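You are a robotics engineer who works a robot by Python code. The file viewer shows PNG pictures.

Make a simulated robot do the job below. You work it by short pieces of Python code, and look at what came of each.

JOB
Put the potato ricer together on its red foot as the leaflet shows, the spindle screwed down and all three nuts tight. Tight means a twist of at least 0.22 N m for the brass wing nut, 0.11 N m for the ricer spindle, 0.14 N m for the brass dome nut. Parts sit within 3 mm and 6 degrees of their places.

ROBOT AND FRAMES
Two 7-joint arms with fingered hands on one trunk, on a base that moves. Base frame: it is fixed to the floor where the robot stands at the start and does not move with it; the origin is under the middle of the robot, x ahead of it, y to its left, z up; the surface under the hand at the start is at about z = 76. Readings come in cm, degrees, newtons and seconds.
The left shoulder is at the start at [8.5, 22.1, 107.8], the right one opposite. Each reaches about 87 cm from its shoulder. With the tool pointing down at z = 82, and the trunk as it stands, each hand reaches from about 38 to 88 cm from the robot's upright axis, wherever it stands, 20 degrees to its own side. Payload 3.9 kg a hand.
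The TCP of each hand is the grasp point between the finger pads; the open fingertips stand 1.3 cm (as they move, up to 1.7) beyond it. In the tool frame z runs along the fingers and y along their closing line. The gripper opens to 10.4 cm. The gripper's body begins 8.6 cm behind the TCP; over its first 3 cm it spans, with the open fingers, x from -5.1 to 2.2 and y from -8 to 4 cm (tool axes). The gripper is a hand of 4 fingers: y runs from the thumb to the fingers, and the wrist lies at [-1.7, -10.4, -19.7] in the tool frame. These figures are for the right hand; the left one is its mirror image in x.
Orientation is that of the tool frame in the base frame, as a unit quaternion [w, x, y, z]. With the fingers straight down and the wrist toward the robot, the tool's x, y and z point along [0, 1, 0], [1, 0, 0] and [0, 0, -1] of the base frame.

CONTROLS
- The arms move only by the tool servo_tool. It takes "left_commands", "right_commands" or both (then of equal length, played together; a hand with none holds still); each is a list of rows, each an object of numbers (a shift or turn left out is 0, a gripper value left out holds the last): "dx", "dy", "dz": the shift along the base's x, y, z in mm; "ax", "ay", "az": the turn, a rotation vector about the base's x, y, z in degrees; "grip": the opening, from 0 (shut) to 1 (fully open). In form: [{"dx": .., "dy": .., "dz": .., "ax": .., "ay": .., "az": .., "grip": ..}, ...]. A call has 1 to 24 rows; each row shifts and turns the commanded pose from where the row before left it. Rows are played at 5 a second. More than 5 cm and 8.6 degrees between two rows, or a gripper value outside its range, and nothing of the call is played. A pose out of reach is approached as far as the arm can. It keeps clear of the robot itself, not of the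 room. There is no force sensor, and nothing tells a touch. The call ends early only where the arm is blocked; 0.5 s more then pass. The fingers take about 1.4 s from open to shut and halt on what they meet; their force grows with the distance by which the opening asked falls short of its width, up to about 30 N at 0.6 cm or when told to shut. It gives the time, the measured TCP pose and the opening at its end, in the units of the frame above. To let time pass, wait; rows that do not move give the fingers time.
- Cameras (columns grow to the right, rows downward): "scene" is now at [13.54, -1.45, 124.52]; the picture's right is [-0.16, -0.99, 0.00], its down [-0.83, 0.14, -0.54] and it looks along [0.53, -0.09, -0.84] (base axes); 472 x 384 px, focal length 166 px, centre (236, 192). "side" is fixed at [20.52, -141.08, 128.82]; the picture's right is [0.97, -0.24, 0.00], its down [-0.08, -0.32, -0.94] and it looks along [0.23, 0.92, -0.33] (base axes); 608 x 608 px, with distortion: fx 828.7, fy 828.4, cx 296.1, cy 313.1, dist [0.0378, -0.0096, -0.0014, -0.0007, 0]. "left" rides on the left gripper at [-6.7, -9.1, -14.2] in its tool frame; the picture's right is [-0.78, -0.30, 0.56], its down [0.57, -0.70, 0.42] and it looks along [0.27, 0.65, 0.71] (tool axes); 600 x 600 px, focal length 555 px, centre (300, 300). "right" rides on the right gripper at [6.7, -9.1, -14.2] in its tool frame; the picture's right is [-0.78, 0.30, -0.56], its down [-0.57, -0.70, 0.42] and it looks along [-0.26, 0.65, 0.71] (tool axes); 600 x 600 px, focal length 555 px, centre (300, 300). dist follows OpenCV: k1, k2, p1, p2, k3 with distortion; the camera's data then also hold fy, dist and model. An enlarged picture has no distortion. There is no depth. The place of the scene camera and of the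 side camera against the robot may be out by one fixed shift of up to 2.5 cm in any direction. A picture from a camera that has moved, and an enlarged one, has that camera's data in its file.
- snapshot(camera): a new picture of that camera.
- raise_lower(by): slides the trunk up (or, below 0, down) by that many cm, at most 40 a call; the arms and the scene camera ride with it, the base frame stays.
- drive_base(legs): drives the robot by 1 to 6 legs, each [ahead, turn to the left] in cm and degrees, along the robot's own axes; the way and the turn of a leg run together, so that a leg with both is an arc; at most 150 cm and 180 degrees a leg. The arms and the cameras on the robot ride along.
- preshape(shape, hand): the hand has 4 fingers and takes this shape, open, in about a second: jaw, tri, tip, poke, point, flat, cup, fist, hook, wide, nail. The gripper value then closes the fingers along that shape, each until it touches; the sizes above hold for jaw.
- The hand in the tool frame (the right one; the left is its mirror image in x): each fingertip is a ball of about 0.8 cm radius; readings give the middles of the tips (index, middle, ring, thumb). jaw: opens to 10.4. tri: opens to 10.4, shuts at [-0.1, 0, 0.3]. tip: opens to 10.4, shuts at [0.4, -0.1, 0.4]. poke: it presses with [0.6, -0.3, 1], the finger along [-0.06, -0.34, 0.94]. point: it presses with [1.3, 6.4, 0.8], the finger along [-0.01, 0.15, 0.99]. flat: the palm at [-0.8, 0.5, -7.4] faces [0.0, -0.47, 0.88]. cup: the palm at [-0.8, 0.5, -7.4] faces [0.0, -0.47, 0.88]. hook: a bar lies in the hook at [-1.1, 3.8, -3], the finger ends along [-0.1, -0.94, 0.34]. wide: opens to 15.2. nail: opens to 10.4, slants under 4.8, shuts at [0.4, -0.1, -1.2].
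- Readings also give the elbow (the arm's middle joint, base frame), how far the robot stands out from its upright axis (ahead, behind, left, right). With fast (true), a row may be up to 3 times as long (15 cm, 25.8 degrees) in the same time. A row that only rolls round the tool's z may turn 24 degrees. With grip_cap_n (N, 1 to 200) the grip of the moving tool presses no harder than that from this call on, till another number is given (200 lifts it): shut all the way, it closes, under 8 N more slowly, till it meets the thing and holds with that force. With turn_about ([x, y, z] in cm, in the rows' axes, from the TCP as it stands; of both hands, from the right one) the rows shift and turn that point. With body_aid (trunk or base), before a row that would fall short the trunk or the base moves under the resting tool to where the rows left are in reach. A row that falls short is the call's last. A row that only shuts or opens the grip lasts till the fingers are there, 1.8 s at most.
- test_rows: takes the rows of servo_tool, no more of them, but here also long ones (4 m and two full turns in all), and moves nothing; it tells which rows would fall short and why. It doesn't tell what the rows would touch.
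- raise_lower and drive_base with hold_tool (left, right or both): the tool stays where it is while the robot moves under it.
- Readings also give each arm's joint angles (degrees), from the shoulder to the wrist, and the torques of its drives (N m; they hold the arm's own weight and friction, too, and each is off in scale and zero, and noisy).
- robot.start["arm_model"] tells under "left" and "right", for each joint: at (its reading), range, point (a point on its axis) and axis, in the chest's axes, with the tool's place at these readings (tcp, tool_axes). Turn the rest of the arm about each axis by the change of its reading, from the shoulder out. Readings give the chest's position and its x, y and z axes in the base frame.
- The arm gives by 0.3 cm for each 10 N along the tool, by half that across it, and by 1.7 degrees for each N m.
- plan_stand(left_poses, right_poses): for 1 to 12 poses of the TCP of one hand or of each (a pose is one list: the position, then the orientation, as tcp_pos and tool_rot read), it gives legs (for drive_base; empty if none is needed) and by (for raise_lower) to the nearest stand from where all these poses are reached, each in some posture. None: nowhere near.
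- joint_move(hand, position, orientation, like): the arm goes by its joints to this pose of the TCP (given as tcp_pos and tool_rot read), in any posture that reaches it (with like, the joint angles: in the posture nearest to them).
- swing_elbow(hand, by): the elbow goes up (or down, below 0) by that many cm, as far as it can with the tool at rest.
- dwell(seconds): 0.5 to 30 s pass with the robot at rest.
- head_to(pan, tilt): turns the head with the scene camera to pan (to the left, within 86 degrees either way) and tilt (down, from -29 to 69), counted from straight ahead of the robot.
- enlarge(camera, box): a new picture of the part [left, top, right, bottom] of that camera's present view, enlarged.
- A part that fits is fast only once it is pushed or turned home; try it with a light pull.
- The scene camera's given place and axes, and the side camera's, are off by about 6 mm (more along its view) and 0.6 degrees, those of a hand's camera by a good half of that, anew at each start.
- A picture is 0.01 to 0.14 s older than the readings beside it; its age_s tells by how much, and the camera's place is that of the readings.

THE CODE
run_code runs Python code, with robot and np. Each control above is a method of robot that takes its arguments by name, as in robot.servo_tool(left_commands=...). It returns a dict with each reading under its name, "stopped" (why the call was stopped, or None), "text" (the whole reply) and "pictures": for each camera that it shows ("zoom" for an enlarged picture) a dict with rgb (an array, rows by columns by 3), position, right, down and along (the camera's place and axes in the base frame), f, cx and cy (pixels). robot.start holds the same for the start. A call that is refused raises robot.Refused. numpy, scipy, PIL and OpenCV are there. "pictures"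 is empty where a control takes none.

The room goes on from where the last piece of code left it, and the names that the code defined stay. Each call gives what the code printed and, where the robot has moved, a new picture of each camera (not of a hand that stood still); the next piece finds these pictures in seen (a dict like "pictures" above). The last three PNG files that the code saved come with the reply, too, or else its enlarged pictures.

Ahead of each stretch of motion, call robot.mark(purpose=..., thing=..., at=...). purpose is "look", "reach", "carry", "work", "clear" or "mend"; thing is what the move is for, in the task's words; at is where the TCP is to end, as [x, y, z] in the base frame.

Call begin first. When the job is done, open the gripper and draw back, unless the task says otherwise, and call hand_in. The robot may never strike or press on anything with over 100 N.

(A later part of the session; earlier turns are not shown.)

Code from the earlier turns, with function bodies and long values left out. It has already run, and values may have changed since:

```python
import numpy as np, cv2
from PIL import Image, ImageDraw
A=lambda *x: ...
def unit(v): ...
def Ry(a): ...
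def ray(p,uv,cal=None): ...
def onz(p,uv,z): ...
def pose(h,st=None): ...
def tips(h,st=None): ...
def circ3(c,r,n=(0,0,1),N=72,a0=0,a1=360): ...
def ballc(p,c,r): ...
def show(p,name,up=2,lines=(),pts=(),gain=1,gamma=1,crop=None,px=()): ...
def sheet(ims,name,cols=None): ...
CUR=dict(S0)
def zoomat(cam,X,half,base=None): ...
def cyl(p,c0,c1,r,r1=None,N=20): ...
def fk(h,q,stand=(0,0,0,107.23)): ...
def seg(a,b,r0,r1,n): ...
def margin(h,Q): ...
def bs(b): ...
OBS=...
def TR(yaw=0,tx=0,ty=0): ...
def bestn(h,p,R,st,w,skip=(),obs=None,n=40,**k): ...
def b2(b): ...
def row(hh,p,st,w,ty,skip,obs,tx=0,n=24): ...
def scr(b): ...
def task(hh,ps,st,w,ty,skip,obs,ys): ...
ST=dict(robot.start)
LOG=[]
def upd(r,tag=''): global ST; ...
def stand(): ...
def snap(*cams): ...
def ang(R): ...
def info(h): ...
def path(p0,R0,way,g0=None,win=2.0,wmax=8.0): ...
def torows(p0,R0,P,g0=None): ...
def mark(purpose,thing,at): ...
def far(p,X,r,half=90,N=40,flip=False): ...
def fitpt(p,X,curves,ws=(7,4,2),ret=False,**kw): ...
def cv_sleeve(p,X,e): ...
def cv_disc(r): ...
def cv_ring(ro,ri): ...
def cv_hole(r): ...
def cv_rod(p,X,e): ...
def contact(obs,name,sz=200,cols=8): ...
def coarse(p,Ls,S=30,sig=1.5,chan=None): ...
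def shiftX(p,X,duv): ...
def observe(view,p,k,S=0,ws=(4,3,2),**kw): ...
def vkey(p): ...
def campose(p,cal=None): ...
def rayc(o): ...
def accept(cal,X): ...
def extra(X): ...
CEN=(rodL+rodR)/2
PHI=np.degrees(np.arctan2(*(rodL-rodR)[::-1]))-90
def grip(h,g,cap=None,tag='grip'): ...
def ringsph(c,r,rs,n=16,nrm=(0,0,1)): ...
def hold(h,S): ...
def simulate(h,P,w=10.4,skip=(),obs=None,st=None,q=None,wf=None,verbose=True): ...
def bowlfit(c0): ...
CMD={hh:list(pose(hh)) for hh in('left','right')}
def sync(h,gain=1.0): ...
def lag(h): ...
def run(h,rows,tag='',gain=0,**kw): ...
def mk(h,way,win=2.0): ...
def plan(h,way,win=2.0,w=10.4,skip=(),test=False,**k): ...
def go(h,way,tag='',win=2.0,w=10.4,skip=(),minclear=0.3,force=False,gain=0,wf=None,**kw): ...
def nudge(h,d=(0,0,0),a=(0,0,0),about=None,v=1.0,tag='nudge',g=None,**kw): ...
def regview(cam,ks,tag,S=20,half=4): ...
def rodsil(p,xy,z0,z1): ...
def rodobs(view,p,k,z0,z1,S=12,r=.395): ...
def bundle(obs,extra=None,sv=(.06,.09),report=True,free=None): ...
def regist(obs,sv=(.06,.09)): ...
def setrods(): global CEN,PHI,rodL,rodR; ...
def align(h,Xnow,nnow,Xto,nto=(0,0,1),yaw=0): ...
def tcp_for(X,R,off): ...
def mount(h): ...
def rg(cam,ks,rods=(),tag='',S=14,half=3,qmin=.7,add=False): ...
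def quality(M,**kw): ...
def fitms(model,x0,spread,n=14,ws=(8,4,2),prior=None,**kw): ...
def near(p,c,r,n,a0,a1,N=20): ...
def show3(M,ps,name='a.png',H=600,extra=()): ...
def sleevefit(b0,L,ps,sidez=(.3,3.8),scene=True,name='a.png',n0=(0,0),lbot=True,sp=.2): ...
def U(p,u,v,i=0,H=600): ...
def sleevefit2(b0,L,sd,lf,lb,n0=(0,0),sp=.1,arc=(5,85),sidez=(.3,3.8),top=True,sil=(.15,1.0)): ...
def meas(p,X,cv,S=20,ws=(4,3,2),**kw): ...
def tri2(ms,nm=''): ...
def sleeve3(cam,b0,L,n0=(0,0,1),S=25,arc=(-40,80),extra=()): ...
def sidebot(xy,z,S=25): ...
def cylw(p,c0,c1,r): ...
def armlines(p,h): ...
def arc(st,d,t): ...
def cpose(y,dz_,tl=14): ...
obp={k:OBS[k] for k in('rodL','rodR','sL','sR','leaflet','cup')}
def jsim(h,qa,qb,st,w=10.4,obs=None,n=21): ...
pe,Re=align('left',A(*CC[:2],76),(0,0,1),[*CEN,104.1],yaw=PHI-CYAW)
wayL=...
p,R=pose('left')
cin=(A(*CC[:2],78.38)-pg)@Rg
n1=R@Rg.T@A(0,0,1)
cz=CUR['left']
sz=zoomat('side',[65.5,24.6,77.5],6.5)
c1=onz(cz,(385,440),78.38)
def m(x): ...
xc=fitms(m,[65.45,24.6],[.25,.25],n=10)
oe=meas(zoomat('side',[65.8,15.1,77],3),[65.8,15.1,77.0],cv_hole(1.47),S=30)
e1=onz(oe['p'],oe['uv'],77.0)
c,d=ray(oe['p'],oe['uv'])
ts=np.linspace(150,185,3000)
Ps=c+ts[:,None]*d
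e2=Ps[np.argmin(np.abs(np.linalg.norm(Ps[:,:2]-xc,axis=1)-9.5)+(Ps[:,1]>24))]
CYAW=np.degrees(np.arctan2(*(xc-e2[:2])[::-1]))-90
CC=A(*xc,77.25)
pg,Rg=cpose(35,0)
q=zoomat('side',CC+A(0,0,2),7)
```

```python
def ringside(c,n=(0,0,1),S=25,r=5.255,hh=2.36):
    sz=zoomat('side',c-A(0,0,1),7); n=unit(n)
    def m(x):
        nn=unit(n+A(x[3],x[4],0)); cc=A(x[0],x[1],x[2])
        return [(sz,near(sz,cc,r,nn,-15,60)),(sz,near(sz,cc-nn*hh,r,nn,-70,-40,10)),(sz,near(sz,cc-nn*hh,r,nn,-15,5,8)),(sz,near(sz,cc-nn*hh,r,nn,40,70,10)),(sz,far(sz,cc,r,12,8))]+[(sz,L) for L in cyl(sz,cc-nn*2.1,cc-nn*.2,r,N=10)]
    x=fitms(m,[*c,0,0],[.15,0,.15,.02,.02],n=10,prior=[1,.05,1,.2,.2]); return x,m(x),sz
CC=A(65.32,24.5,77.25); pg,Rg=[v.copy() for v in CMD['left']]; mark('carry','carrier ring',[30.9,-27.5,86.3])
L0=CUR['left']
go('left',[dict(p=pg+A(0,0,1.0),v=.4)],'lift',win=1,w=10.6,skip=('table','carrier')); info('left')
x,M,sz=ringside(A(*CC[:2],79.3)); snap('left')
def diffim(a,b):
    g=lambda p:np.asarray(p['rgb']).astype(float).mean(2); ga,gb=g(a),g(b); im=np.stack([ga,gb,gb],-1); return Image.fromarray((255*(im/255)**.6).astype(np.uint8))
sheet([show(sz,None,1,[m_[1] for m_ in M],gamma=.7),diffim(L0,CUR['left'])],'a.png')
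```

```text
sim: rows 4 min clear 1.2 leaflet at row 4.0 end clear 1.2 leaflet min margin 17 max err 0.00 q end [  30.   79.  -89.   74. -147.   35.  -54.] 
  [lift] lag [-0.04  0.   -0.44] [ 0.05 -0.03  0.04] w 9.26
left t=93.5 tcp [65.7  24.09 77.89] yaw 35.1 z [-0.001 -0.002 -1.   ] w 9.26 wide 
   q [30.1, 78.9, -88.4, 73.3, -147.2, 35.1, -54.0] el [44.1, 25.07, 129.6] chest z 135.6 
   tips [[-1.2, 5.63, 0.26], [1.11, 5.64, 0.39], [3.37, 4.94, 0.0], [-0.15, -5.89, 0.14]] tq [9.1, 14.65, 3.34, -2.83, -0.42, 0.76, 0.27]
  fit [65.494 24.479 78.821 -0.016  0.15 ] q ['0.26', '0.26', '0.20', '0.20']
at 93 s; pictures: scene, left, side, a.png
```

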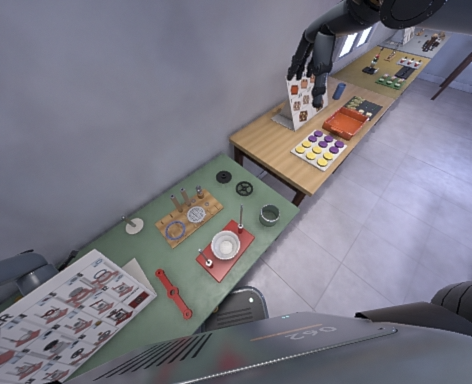

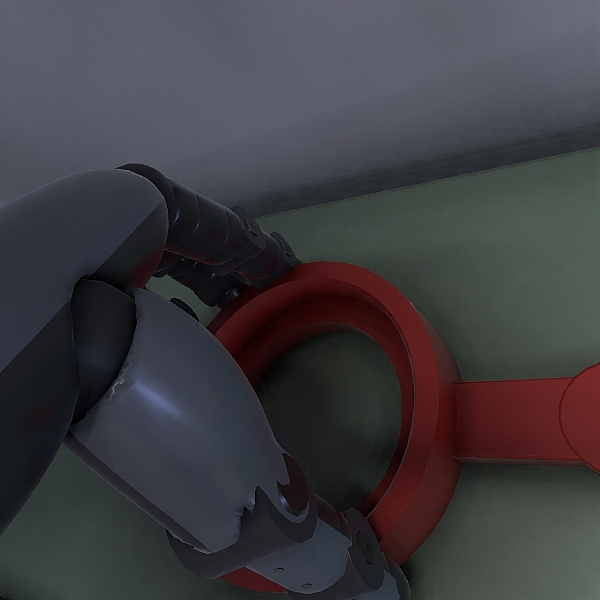

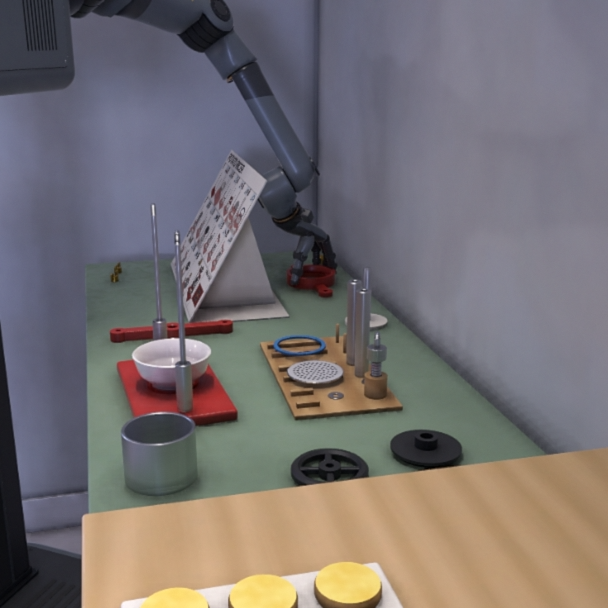

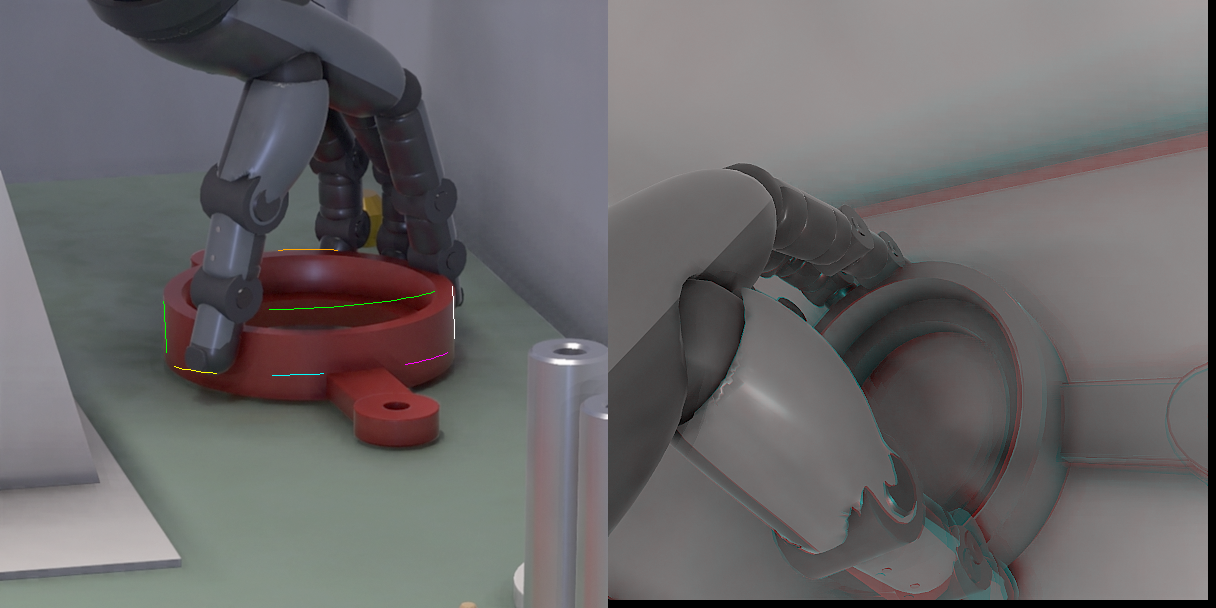

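```python
t=tips('left'); print(t-A(*CC[:2],0))
q1=zoomat('side',t[3]+A(2.5,0,.5),2); q2=zoomat('left',t[3]+A(0,0,1),3); q3=zoomat('left',t[0],3.5)
ims=[show(q1,None,2,[ballc(q1,t[3],.75)],gamma=.6,crop=(100,150,400,450)),show(q2,None,1,gamma=.5),show(q3,None,1,gamma=.5)]
sheet(ims,'a.png')
def loadest(h,tq0,q0):
    tp,tR,P,AX=fk(h,ST[h+'_joint angles'],stand()); J=np.cross(AX,tp-P)[:,2]/100; d=A(ST[h+'_joint torques'])-A(tq0); print(J,d,(J@d)/(J@J))
loadest('left',[7.19,13.72,3.15,-2.99,.12,-.06,.19],None)
print([ (tag,r.get('left_joint torques')) for tag,r in LOG[-8:]])
```

```text
[[ 5.677  1.843 77.621]
 [ 4.358  3.739 77.489]
 [ 2.486  5.187 77.878]
 [-4.354 -3.918 77.761]]
[ 0.262  0.374  0.162 -0.124 -0.034  0.05   0.01 ] [ 1.91  0.93  0.19  0.16 -0.54  0.82  0.08] 3.622171252572692
[('to carrier', [7.29, 13.71, 2.92, -2.89, 0.1, -0.13, 0.19]), ('down', [7.4, 12.95, 2.56, -2.17, -0.04, 0.24, 0.1]), ('grip', [5.7, 12.29, 1.51, -1.63, 0.1, 0.18, -0.03]), ('lift', [7.19, 13.72, 3.15, -2.99, 0.12, -0.06, 0.19]), ('open', [7.55, 13.36, 3.07, -3.1, 0.18, -0.14, 0.12]), ('down', [7.68, 12.53, 2.52, -2.11, -0.21, 0.45, 0.17]), ('grip', [6.08, 12.17, 2.18, -2.56, -0.19, 0.39, 0.1]), ('lift', [9.1, 14.65, 3.34, -2.83, -0.42, 0.76, 0.27])]
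at 93 s; pictures: a.png
```

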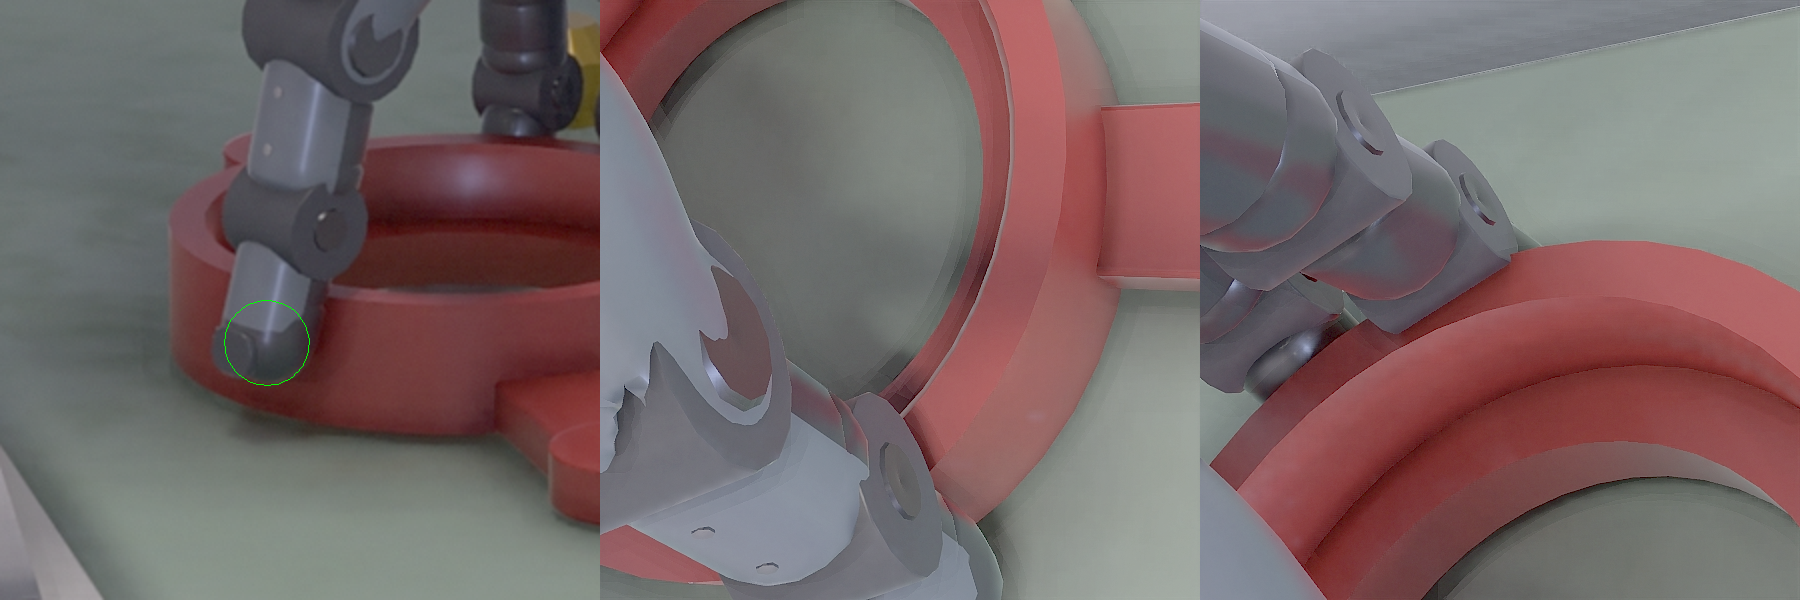

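```python
L1=CUR['left']; q2a=q2
go('left',[dict(p=pg+A(0,0,2.3),R=Ry(4)@Rg,v=.4)],'lift',win=1,w=10.6,skip=('table','carrier')); info('left')
snap('left'); t=tips('left'); q1=zoomat('side',CC+A(0,0,3),7)
sheet([show(q1,None,1,[circ3([*CC[:2],76],5.26)],gamma=.6),diffim(L1,CUR['left'])],'a.png')
```

```text
sim: rows 5 min clear 1.3 leaflet at row 1.0 end clear 1.5 leaflet min margin 17 max err 0.01 q end [  33.   82.  -90.   74. -136.   34.  -65.] 
  [lift] lag [ 0.14 -0.01  0.06] [-0.19 -0.54  0.3 ] w 3.01
left t=95.5 tcp [65.88 24.08 79.69] yaw 35.4 z [-0.062 -0.006 -0.998] w 3.01 wide 
   q [32.6, 81.8, -90.1, 73.6, -136.6, 33.5, -64.4] el [44.28, 25.51, 131.21] chest z 135.64 
   tips [[-0.81, 1.77, 0.36], [1.06, 2.2, 0.23], [3.22, 4.43, 0.08], [-0.21, -0.96, -0.01]] tq [6.61, 12.29, 2.36, -2.04, 0.02, 0.21, 0.12]
at 96 s; pictures: scene, left, side, a.png
```

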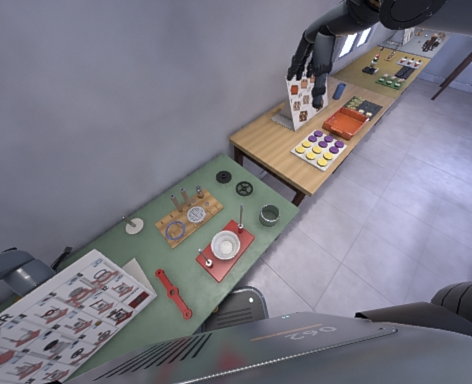

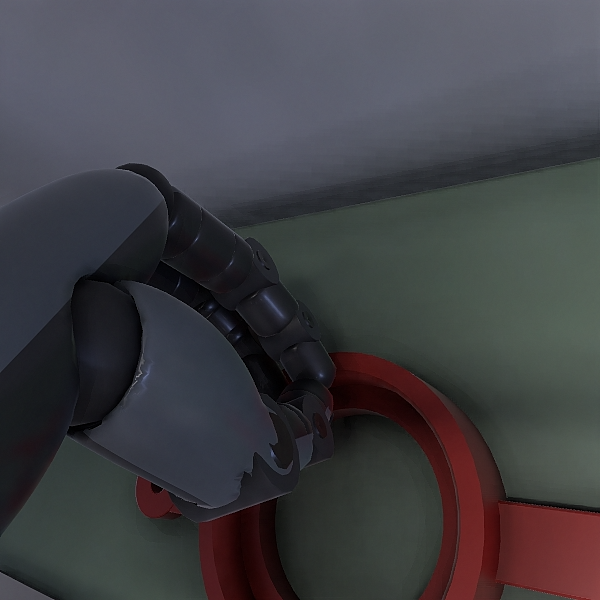

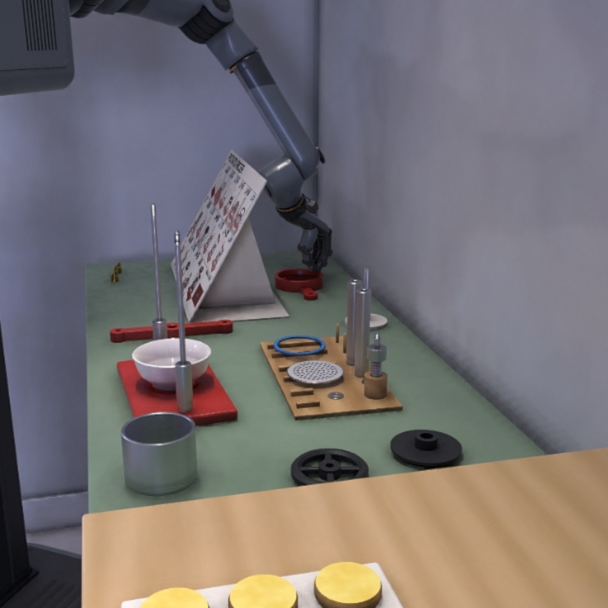

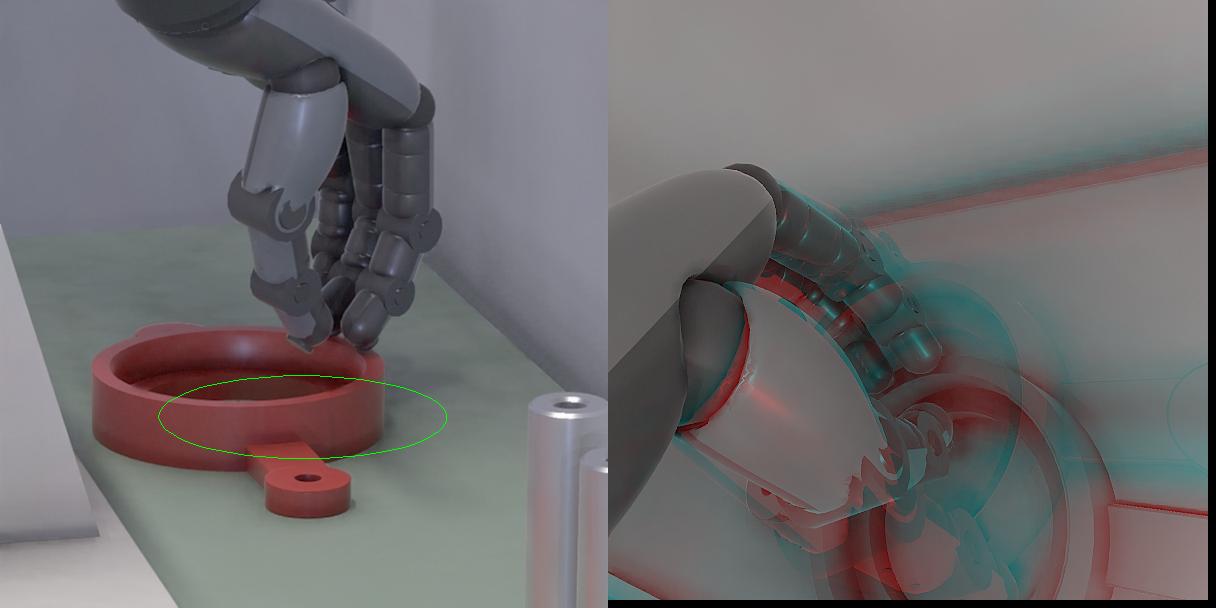

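```python
mark('mend','carrier ring',CMD['left'][0]+A(0,0,1))
run('left',[dict(dz=10,grip=.2)],'ease',gain=.5); info('left'); snap('left')
def carrier_on_table(c0,yaw0,arcs=((-60,10),(-40,60))):
    cz=CUR['left']; sz=zoomat('side',[*c0,77.5],7)
    def m(x): return [(cz,circ3(A(x[0],x[1],78.36),5.255,N=40,a0=arcs[0][0],a1=arcs[0][1])),(cz,circ3(A(x[0],x[1],76.0),3.6,N=40,a0=arcs[1][0],a1=arcs[1][1])),(sz,far(sz,A(x[0],x[1],78.36),5.255,40,20))]+[(sz,L) for L in cyl(sz,[x[0],x[1],76.5],[x[0],x[1],78.2],5.255)]+[(sz,near(sz,A(x[0],x[1],78.36),5.255,(0,0,1),-60,60))]
    xc=fitms(m,c0,[.3,.4],n=14)
    e0=A(*(xc+9.5*A(np.sin(np.radians(yaw0)),-np.cos(np.radians(yaw0)))),77.0)
    oe=meas(zoomat('side',e0,3),e0,cv_hole(1.47),S=40)
    c,d=ray(oe['p'],oe['uv']); ts=np.linspace(140,185,4000); Ps=c+ts[:,None]*d; e2=Ps[np.argmin(np.abs(np.linalg.norm(Ps[:,:2]-xc,axis=1)-9.5)+(Ps[:,1]>xc[1]))]
    yaw=np.degrees(np.arctan2(*(xc-e2[:2])[::-1]))-90; print('  ear',e2,'q %.2f'%oe['q'],'yaw %.1f'%yaw)
    show3(m(xc),[cz,sz],extra=[circ3(e2,1.47)]); return xc,yaw
xc,CYAW=carrier_on_table([62.4,22.8],1)
```

```text
[ease] lag [-0.08  0.16 -0.12] [-0.09 -0.08  0.14] w 2.88
left t=96.8 tcp [65.66 24.25 80.5 ] yaw 35.2 z [-0.07  -0.004 -0.998] w 2.88 wide 
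   q [33.0, 83.6, -90.1, 75.6, -136.0, 33.9, -65.0] el [44.48, 25.83, 131.88] chest z 135.63 
   tips [[-0.91, 2.31, 0.39], [1.05, 2.32, 0.46], [3.23, 2.26, 0.13], [0.02, -2.4, 0.24]] tq [7.51, 12.31, 2.74, -2.43, 0.0, 0.18, 0.08]
  fit [62.69 23.59] q ['0.35', '0.35', '0.35', '0.35']
  ear [62.757 14.091 77.006] q 0.75 yaw 0.4
at 97 s; pictures: scene, left, side, a.png
```

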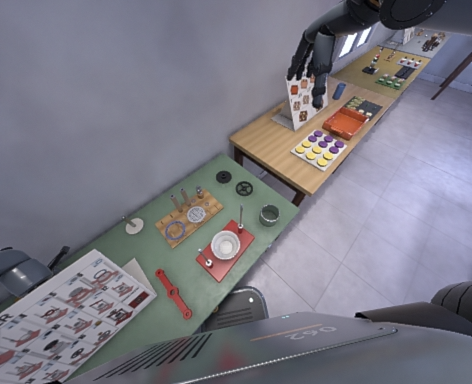

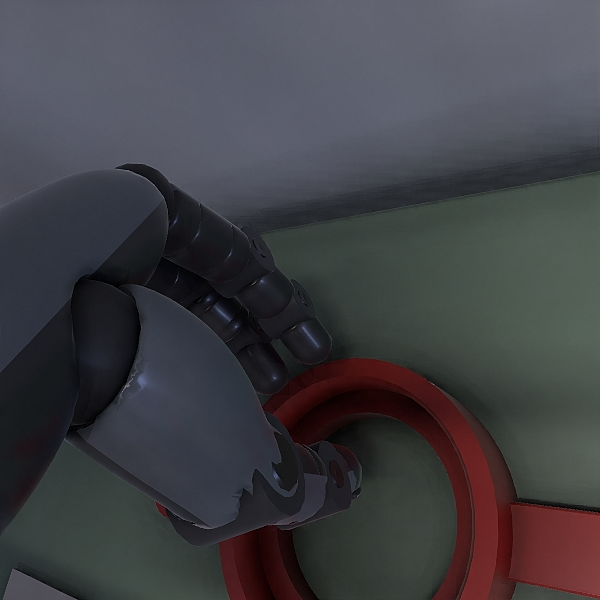

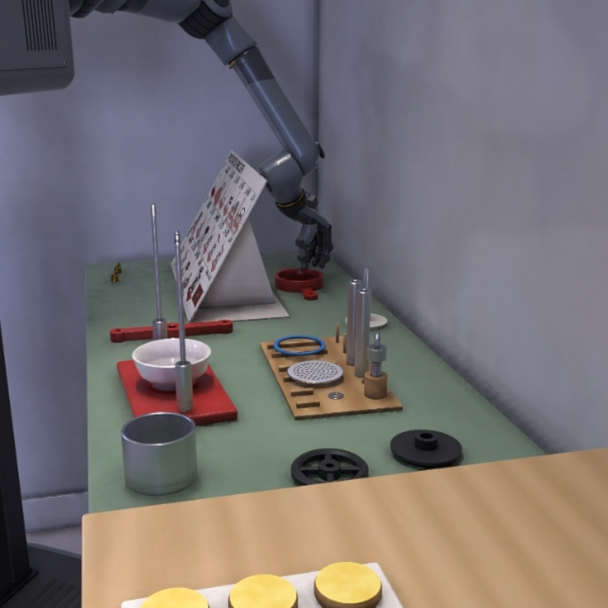

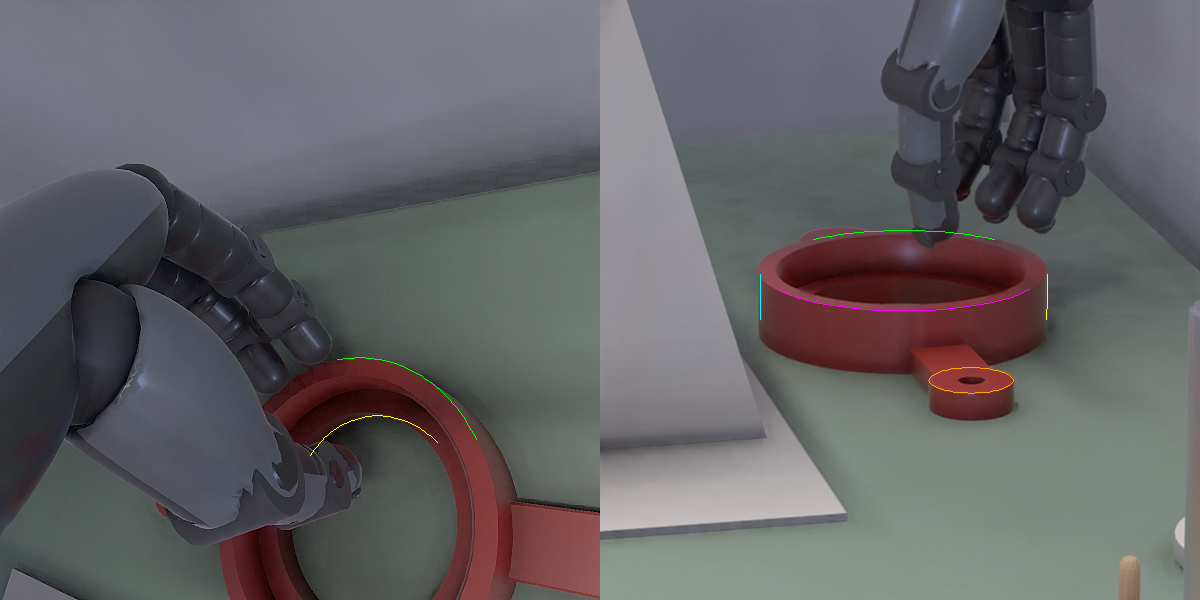

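```python
CC=A(*xc,77.3); OBS['carrier']=('c',*CC[:2],76,78.4,5.27)
ph=15; Rw=TR(ph,18,0)
if (Rw@A(0,1,0))[2]>0: Rw=TR(ph,-18,0)
print(Rw@A(0,1,0),Rw@A(1.7,-10.4,-19.7))
wc=A(*xc,0)+4.88*A(np.cos(np.radians(ph)),np.sin(np.radians(ph)),0)
pw=wc+A(0,0,77.4)-Rw@A(0.1,0,.33); print(pw)
way=[dict(p=pw+A(0,0,2.6),R=Rw,g=.135,w=6),dict(p=pw,v=.9)]
rows,o=plan('left',way,win=1,w=2,skip=('carrier','table')); print(o[1].round(1),o[2][-1])
mark('mend','carrier ring',pw)
go('left',way,'to wall',win=1,w=2,skip=('carrier','table'),gain=.5)
t=tips('left'); print(np.c_[np.linalg.norm((t-CC)[:,:2],axis=1),t[:,2]-76])
grip('left',0.0,30); info('left')
t=tips('left'); print(np.c_[np.linalg.norm((t-CC)[:,:2],axis=1),t[:,2]-76])
snap('left'); q=zoomat('side',CC+A(1.5,0,1),7); show(q,'a.png',1.3,[circ3([*CC[:2],78.38],5.26)],gamma=.7)
```

```text
[ 0.919  0.246 -0.309] [-4.114  0.658 21.95 ]
[67.528 24.783 77.714]
sim: rows 8 min clear 1.4 leaflet at row 0.5 end clear 2.8 wall min margin 8 max err 0.01 q end [  18.   75.  -80.   50.  -59.   18. -164.] 
[1.4 1.6 2.2 2.8 3.4 4.1 3.8 3.3 3.1 2.8 2.8 2.8 2.8 2.8 2.8 2.8] wall
sim: rows 8 min clear 1.4 leaflet at row 0.5 end clear 2.8 wall min margin 8 max err 0.01 q end [  18.   75.  -80.   50.  -59.   18. -164.] 
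  [to wall] lag [0.11 0.02 0.17] [ 0.11 -0.26  0.05] w 1.81
[[6.75  0.941]
 [6.861 0.94 ]
 [7.464 1.363]
 [3.208 2.211]]
  [grip] lag [ 0.04 -0.07 -0.1 ] [ 0.06 -0.13  0.02] w 0.0
left t=100.0 tcp [67.62 24.72 77.7 ] yaw 15.1 z [-0.294 -0.078 -0.953] w 0.0 wide 
   q [18.6, 75.3, -80.1, 50.2, -60.1, 17.6, -163.2] el [42.2, 26.45, 126.69] chest z 135.63 
   tips [[-0.7, 0.86, 0.49], [1.13, 1.03, 0.44], [2.98, 0.33, 0.05], [0.14, -0.91, 0.29]] tq [6.76, 15.6, 2.37, -3.69, 0.35, -0.54, 0.13]
[[5.793 0.971]
 [5.976 0.968]
 [6.038 1.554]
 [4.1   1.701]]
at 100 s; pictures: scene, left, side, a.png
```

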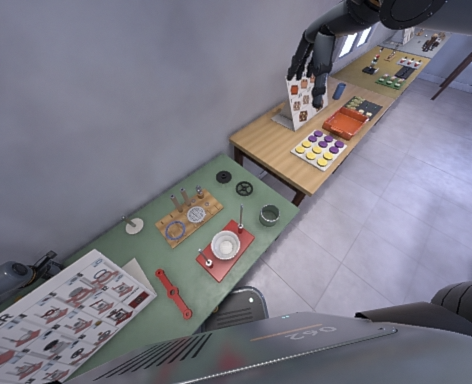

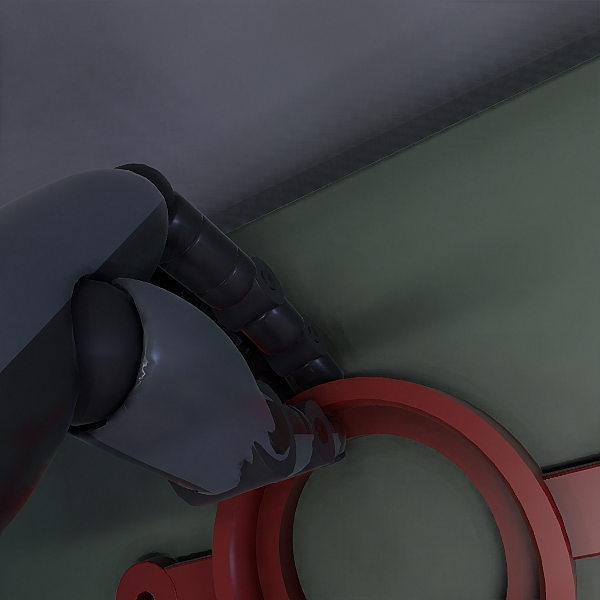

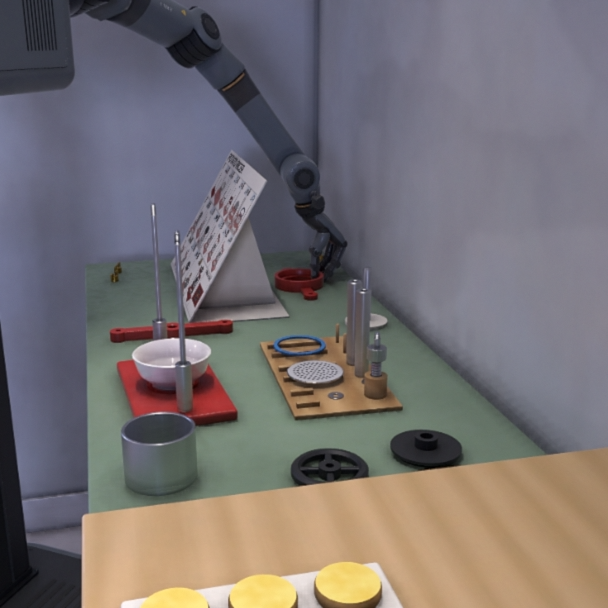

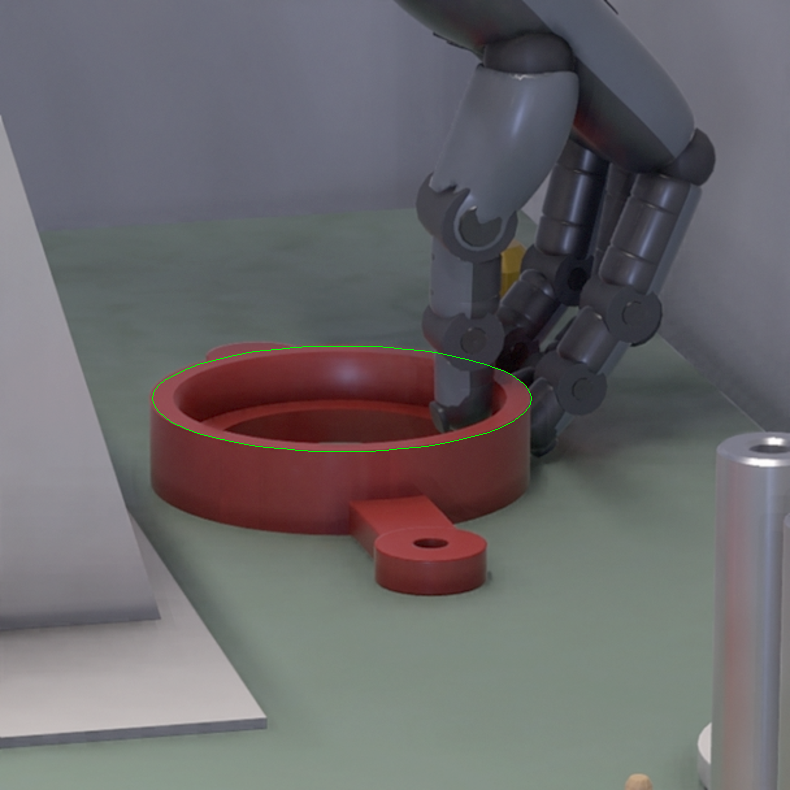

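```python
L1=CUR['left']; pw,Rw=[v.copy() for v in CMD['left']]
go('left',[dict(p=pw+A(0,0,1.3),v=.45)],'lift',win=1,w=1,skip=('table','carrier')); info('left')
snap('left'); q1=zoomat('side',CC+A(1.5,0,1),7)
sheet([show(q1,None,1,[circ3([*CC[:2],76],5.26),circ3([*CC[:2],78.38],5.26)],gamma=.6),diffim(L1,CUR['left'])],'a.png')
```

```text
sim: rows 4 min clear 2.7 wall at row 0.5 end clear 2.8 wall min margin 9 max err 0.00 q end [  19.   78.  -81.   54.  -61.   18. -161.] 
  [lift] lag [ 0.07 -0.04 -0.11] [ 0.16 -0.21  0.08] w 0.0
left t=101.3 tcp [67.65 24.75 78.99] yaw 15.1 z [-0.293 -0.077 -0.953] w 0.0 wide 
   q [19.6, 78.2, -81.2, 53.5, -61.9, 17.5, -160.4] el [42.25, 27.14, 127.82] chest z 135.66 
   tips [[-0.74, 0.83, 0.34], [1.13, 1.03, 0.44], [3.04, 0.33, 0.01], [0.08, -0.91, 0.32]] tq [8.32, 16.72, 3.52, -4.37, 0.72, -0.47, 0.17]
at 101 s; pictures: scene, left, side, a.png
```

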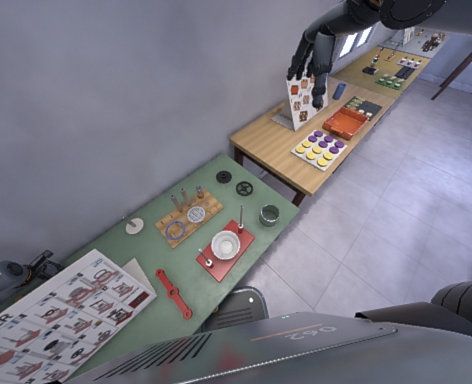

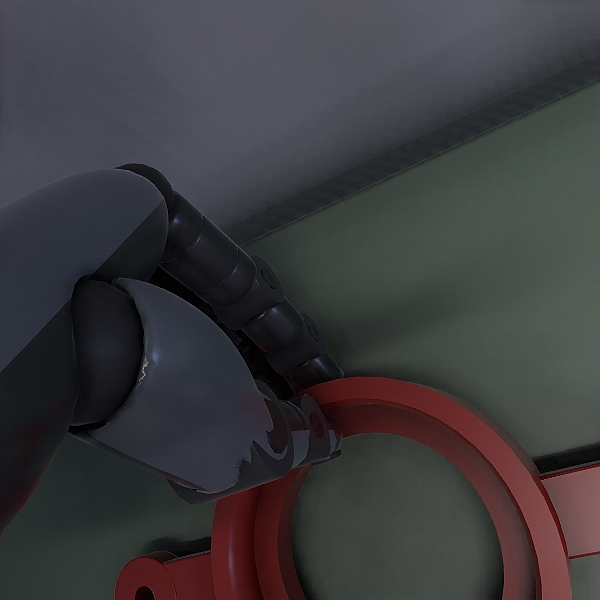

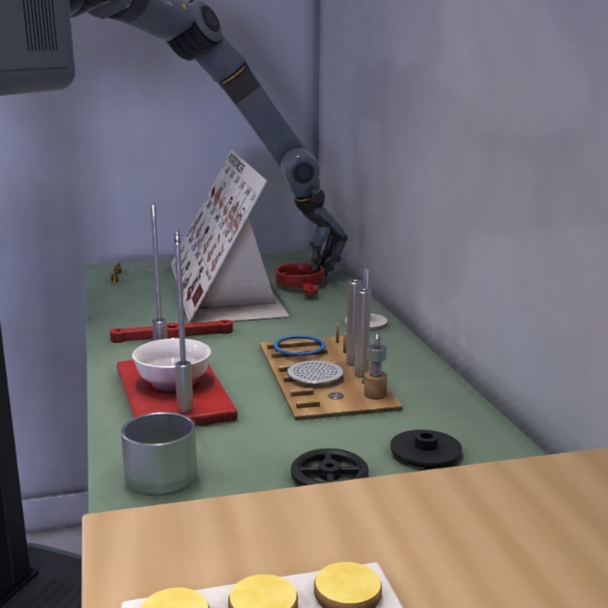

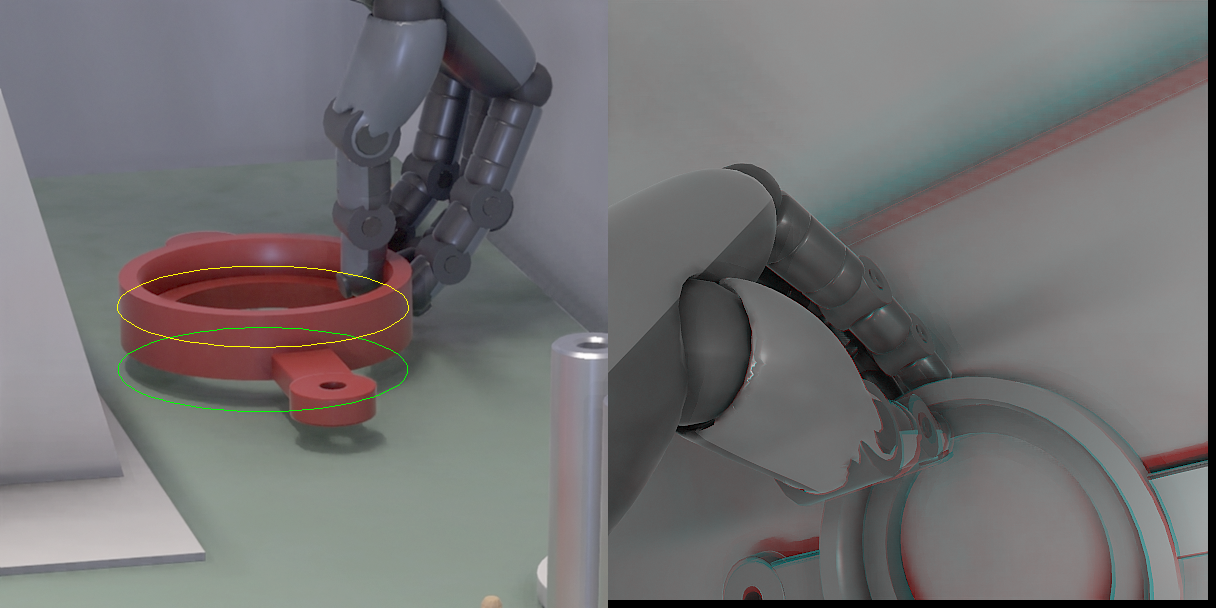

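```python
L2=CUR['left']; qa=zoomat('side',CC+A(1.5,0,1),7)
upd(robot.dwell(seconds=2.0)); info('left')
snap('left'); qb_=zoomat('side',CC+A(1.5,0,1),7)
sheet([diffim(qa,qb_),diffim(L2,CUR['left'])],'a.png')
def ringfit(c,n=(0,0,1),sp=.15,extra=None):
    sz=zoomat('side',np.asarray(c)-A(0,0,1),7); n=unit(n); r=5.255; hh=2.37; lf=CUR['left']
    def m(x):
        nn=unit(n+A(x[3],x[4],0)); cc=A(*x[:3])
        M=[(sz,near(sz,cc,r,nn,-70,40)),(sz,near(sz,cc-nn*hh,r,nn,-70,-20,14)),(sz,near(sz,cc,r,nn,190,270,16))]+[(sz,L) for L in cyl(sz,cc-nn*2.1,cc-nn*.2,r,N=8)]
        M+=[(lf,circ3(cc,r,nn,N=30,a0=-50,a1=0)),(lf,circ3(cc,r,nn,N=20,a0=45,a1=110)),(lf,circ3(cc-nn*hh,3.6,nn,N=30,a0=-40,a1=110))]
        return M
    x=fitms(m,[*c,0,0],[sp,sp,sp,.1*sp,.1*sp],n=12,prior=[1,1,1,.2,.2]); return x[:3],unit(n+A(x[3],x[4],0)),m(x),[sz,lf]
c,n,M,ps=ringfit(A(*CC[:2],79.55)); show3(M,ps,'b.png'); print(c,np.degrees(n[:2]))
```

```text
left t=103.3 tcp [67.69 24.75 78.98] yaw 15.1 z [-0.295 -0.076 -0.953] w 0.0 wide 
   q [19.6, 78.1, -81.1, 53.3, -61.8, 17.7, -160.6] el [42.25, 27.14, 127.82] chest z 135.66 
   tips [[-0.74, 0.83, 0.34], [1.13, 1.03, 0.44], [3.0, 0.14, 0.05], [0.08, -0.91, 0.32]] tq [7.86, 16.79, 3.54, -4.01, 0.77, -0.42, 0.15]
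  fit [62.835 23.597 79.532 -0.025 -0.02 ] q ['0.43', '0.43', '0.43', '0.43']
[62.835 23.597 79.532] [-1.41  -1.151]
at 103 s; pictures: scene, side, a.png, b.png
```

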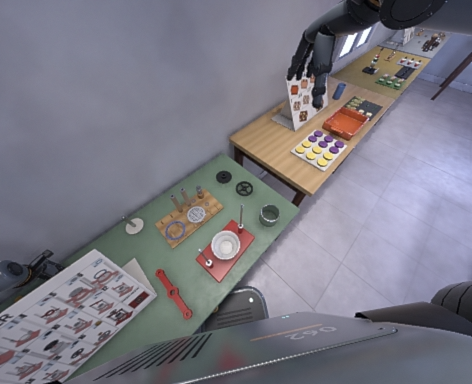

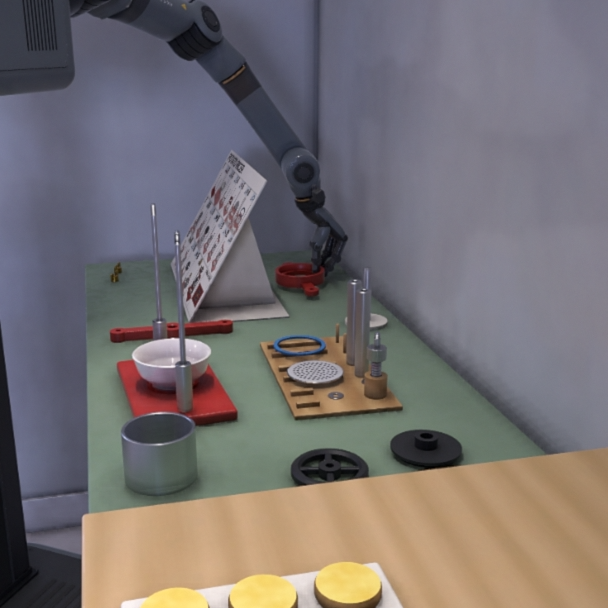

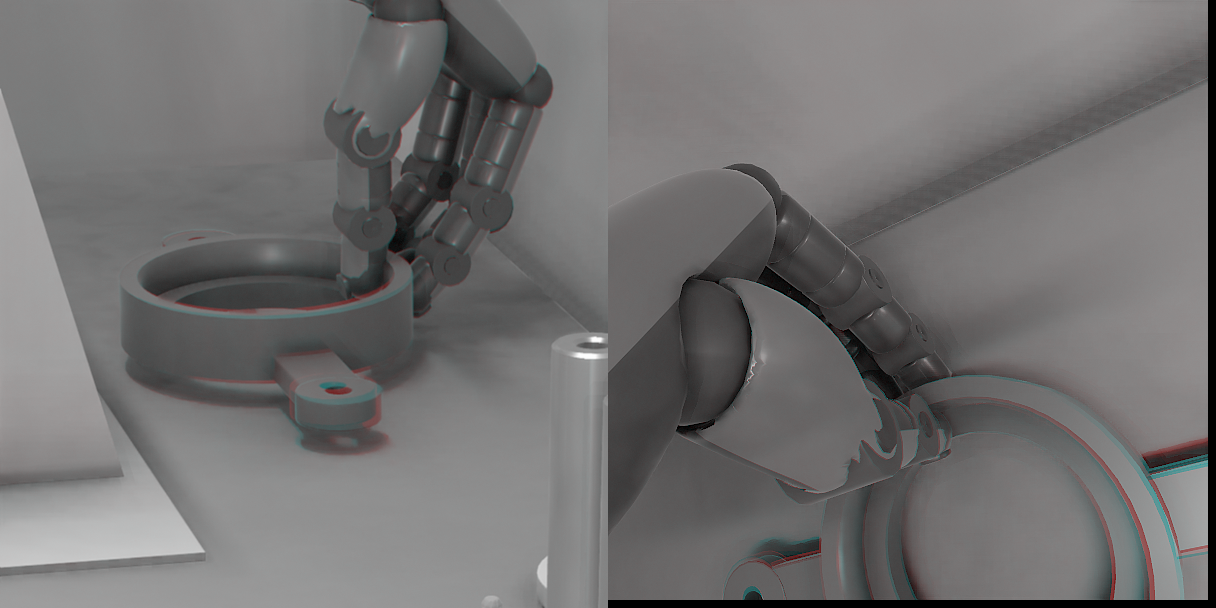

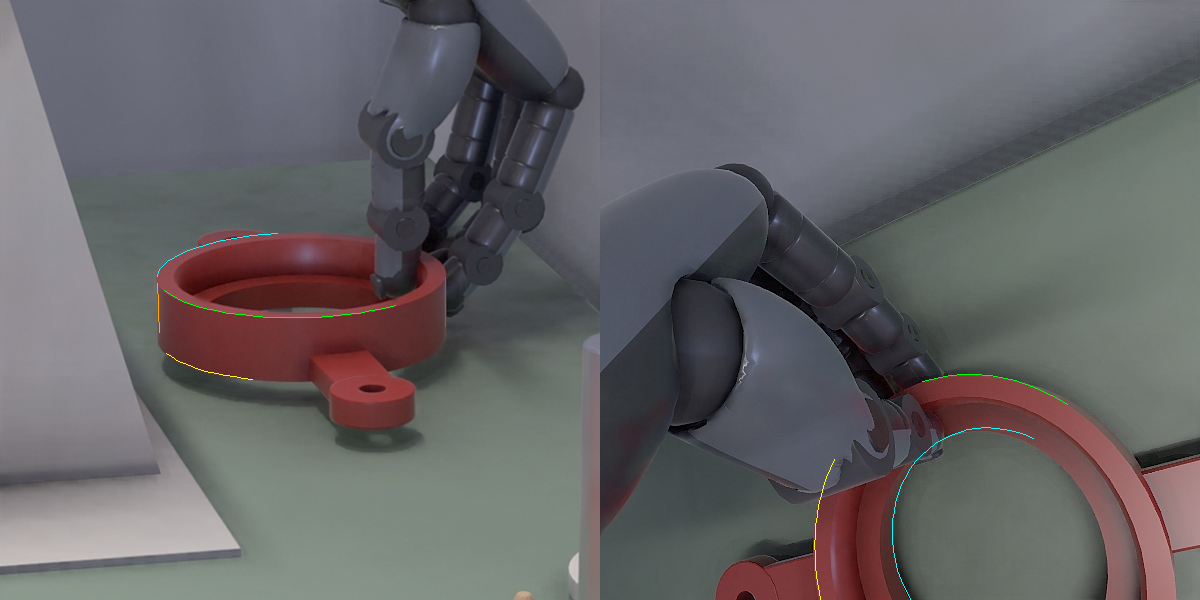

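```python
info('left')
OBS.pop('carrier',None); CYAW=1.6
ea=A(-np.sin(np.radians(CYAW)),np.cos(np.radians(CYAW)),0); c0=c-A(0,0,1.2)
hold('left',np.vstack([ringsph(c0,4.3,1.3,20),seg(c0+ea*6-A(0,0,.6),c0+ea*9.6-A(0,0,.6),1.1,1.5,3),seg(c0-ea*6-A(0,0,.6),c0-ea*9.6-A(0,0,.6),1.1,1.5,3)]))
pw,Rw=[v.copy() for v in CMD['left']]
pe,Re=align('left',c-n*2.37,n,[*CEN,104.2],yaw=PHI-CYAW); print(pe)
wayL=[dict(p=pw+A(0,-1,8),v=2.5),dict(p=pw+A(-.5,-10,17),v=3),dict(p=A(64,-14,97.5),v=3.5),dict(p=A(52,-23,97.5),R=Re,v=3.5)]
rows,o=plan('left',wayL,w=1,win=2.5,test=True,skip=('table',)); q1=o[0][-1]; print(o[1].round(1)); print(o[0][::3].round())
for back,dzt in((0,10),(0,12)):
    st2=arc(stand(),-back,0); st2=st2[:3]+(st2[3]+dzt,); pa,Ra,_,_=fk('left',q1,st2)
    P=path(pa,Ra,[dict(p=pe+A(0,0,1.5),R=Re),dict(p=pe),dict(p=pe-A(0,0,19.3),v=2)]); print(back,dzt,end=' ')
    o=simulate('left',P,1.5,obs=obp,st=st2,q=q1); k=int(np.argmin([np.linalg.norm(x[0]-pe) for x in P])); print('     at top',o[0][k].round(),o[1].round(1))
```

```text
left t=103.3 tcp [67.69 24.75 78.98] yaw 15.1 z [-0.295 -0.076 -0.953] w 0.0 wide 
   q [19.6, 78.1, -81.1, 53.3, -61.8, 17.7, -160.6] el [42.25, 27.14, 127.82] chest z 135.66 
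   tips [[-0.74, 0.83, 0.34], [1.13, 1.03, 0.44], [3.0, 0.14, 0.05], [0.08, -0.91, 0.32]] tq [7.86, 16.79, 3.54, -4.01, 0.77, -0.42, 0.15]
[ 35.233 -25.593 105.994]
sim: rows 23 min clear 2.6 wall at row 0.5 end clear 7.3 l1 min margin 12 max err 0.00 q end [  63.   57.  -77.   97. -118.   79.  -68.]  held: table 0.6@0.5, support 3.2@1.0, l1 3.9@17.0
test: every row is in reach
[2.6 2.8 2.8 2.8 2.8 2.8 2.8 2.8 2.8 2.8 2.9 2.9 3.  3.  3.1 3.2 3.3 3.4 3.5 3.7 3.8 4.  4.2 4.4 4.6 4.7 4.9 5.1 5.3 5.5 5.7 5.8 6.2 6.7 7.5 8.3 7.8 6.8 6.2
 5.9 5.9 6.1 6.5 6.9 7.1 7.3]
[[  20.   80.  -81.   55.  -62.   18. -160.]
 [  26.   91.  -85.   69.  -70.   20. -149.]
 [  36.  100.  -85.   83.  -86.   29. -131.]
 [  44.  101.  -81.   92.  -98.   41. -116.]
 [  50.   91.  -78.   95. -108.   53. -102.]
 [  56.   77.  -77.   92. -112.   64.  -93.]
 [  60.   66.  -77.   93. -116.   72.  -82.]
 [  62.   58.  -77.   97. -118.   78.  -69.]]
0 10 sim: rows 17 min clear 1.3 rodR at row 17.0 end clear 1.3 rodR min margin 24 max err 0.01 q end [  49.   26.  -90.   79. -140.   71.  -46.]  held: rodR -1.7@7.0, rodL -1.7@7.0, sL -1.0@17.0
     at top [  62.   41.  -81.  108. -125.   90.  -43.] [20.3 19.8 18.6 17.4 15.9 14.4 12.9 11.2  9.8  8.4  7.5  6.7  6.4  6.3  6.3  6.3  6.3  6.3  6.3  6.3  6.3  6.1  5.5  5.1  4.6  4.2  4.   3.4  2.7  2.1  1.7
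  1.5  1.4  1.3]
0 12 sim: rows 17 min clear 1.3 rodR at row 17.0 end clear 1.3 rodR min margin 23 max err 0.01 q end [  47.   23.  -91.   74. -141.   69.  -47.]  held: rodR -1.7@7.0, rodL -1.7@7.0, sL -1.0@17.0
     at top [  60.   40.  -82.  106. -127.   89.  -44.] [20.8 20.3 19.1 17.9 16.3 14.8 13.2 11.5 10.   8.5  7.6  6.7  6.4  6.3  6.3  6.3  6.3  6.3  6.3  6.3  6.3  6.1  5.6  5.1  4.6  4.2  4.   3.4  2.7  2.1  1.7
  1.4  1.4  1.3]
at 103 s; pictures: scene, side
```

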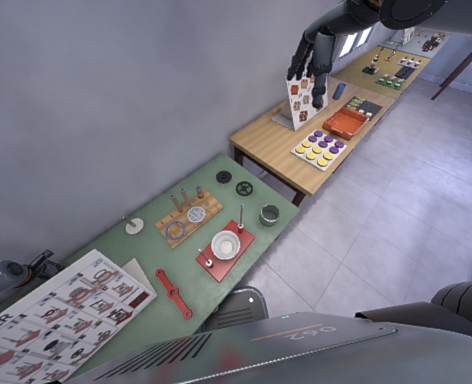

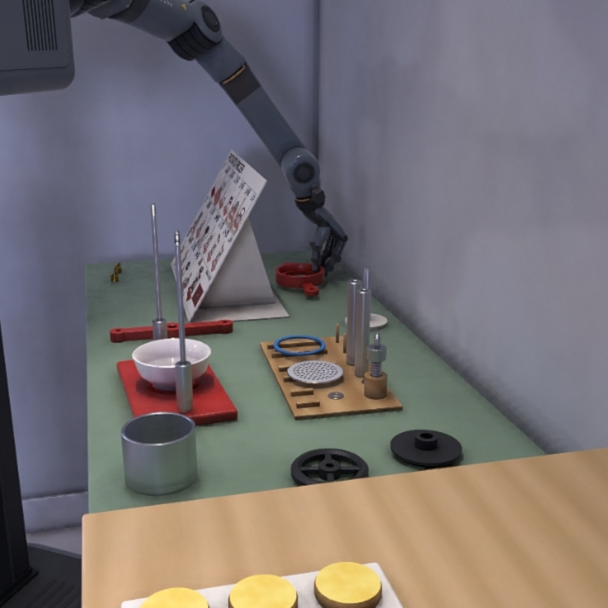

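```python
wayL=[dict(p=pw+A(0,-1,8),v=2.5),dict(p=pw+A(-.5,-10,16),v=3.2),dict(p=A(63,-12,99),v=3.5)]
way2=[dict(p=A(50,-22,107.5),R=Re,v=3.5),dict(p=pe+A(1.5,0,1.5),v=3),dict(p=pe+A(0,0,.6),v=1.5)]
rows,o=plan('left',wayL+way2+[dict(p=pe-A(0,0,19.3),v=2)],w=1,win=2.5,skip=('table',))
mark('carry','carrier ring',pe-A(0,0,19.3))
L2=CUR['left']
go('left',wayL,'carry',w=1,win=2.5,skip=('table',),gain=.5); info('left')
snap('left','scene'); p,R=pose('left'); c1=p+R@((c-pw)@Rw)
sheet([show(zoomat('side',c1,8),None,1,[circ3(c1,5.26,n)],gamma=.7),diffim(L2,CUR['left'])],'a.png')
```

```text
sim: rows 39 min clear 1.3 rodR at row 39.0 end clear 1.3 rodR min margin 12 max err 0.01 q end [  58.   34.  -89.   97. -132.   81.  -43.]  held: rodR -1.7@29.0, rodL -1.7@29.0, sL -1.0@39.0
sim: rows 18 min clear 2.6 wall at row 0.5 end clear 7.3 wall min margin 12 max err 0.00 q end [  59.   75.  -76.   94. -113.   68.  -90.]  held: table 0.6@0.5, support 3.2@1.0, l1 5.5@17.0
  [carry] lag [ 0.06 -0.03 -0.16] [0.16 0.38 0.08] w 0.0
left t=107.3 tcp [ 63.06 -12.03  98.84] yaw 15.2 z [-0.303 -0.077 -0.95 ] w 0.0 wide 
   q [57.3, 74.5, -74.2, 93.2, -113.2, 68.1, -90.9] el [49.33, 18.29, 134.81] chest z 135.92 
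   tips [[-0.74, 0.83, 0.34], [1.13, 1.03, 0.44], [3.0, 0.14, 0.05], [0.01, -0.93, 0.34]] tq [15.93, 8.15, 8.74, 0.17, 0.76, -0.24, 0.21]
at 107 s; pictures: scene, left, side, a.png
```

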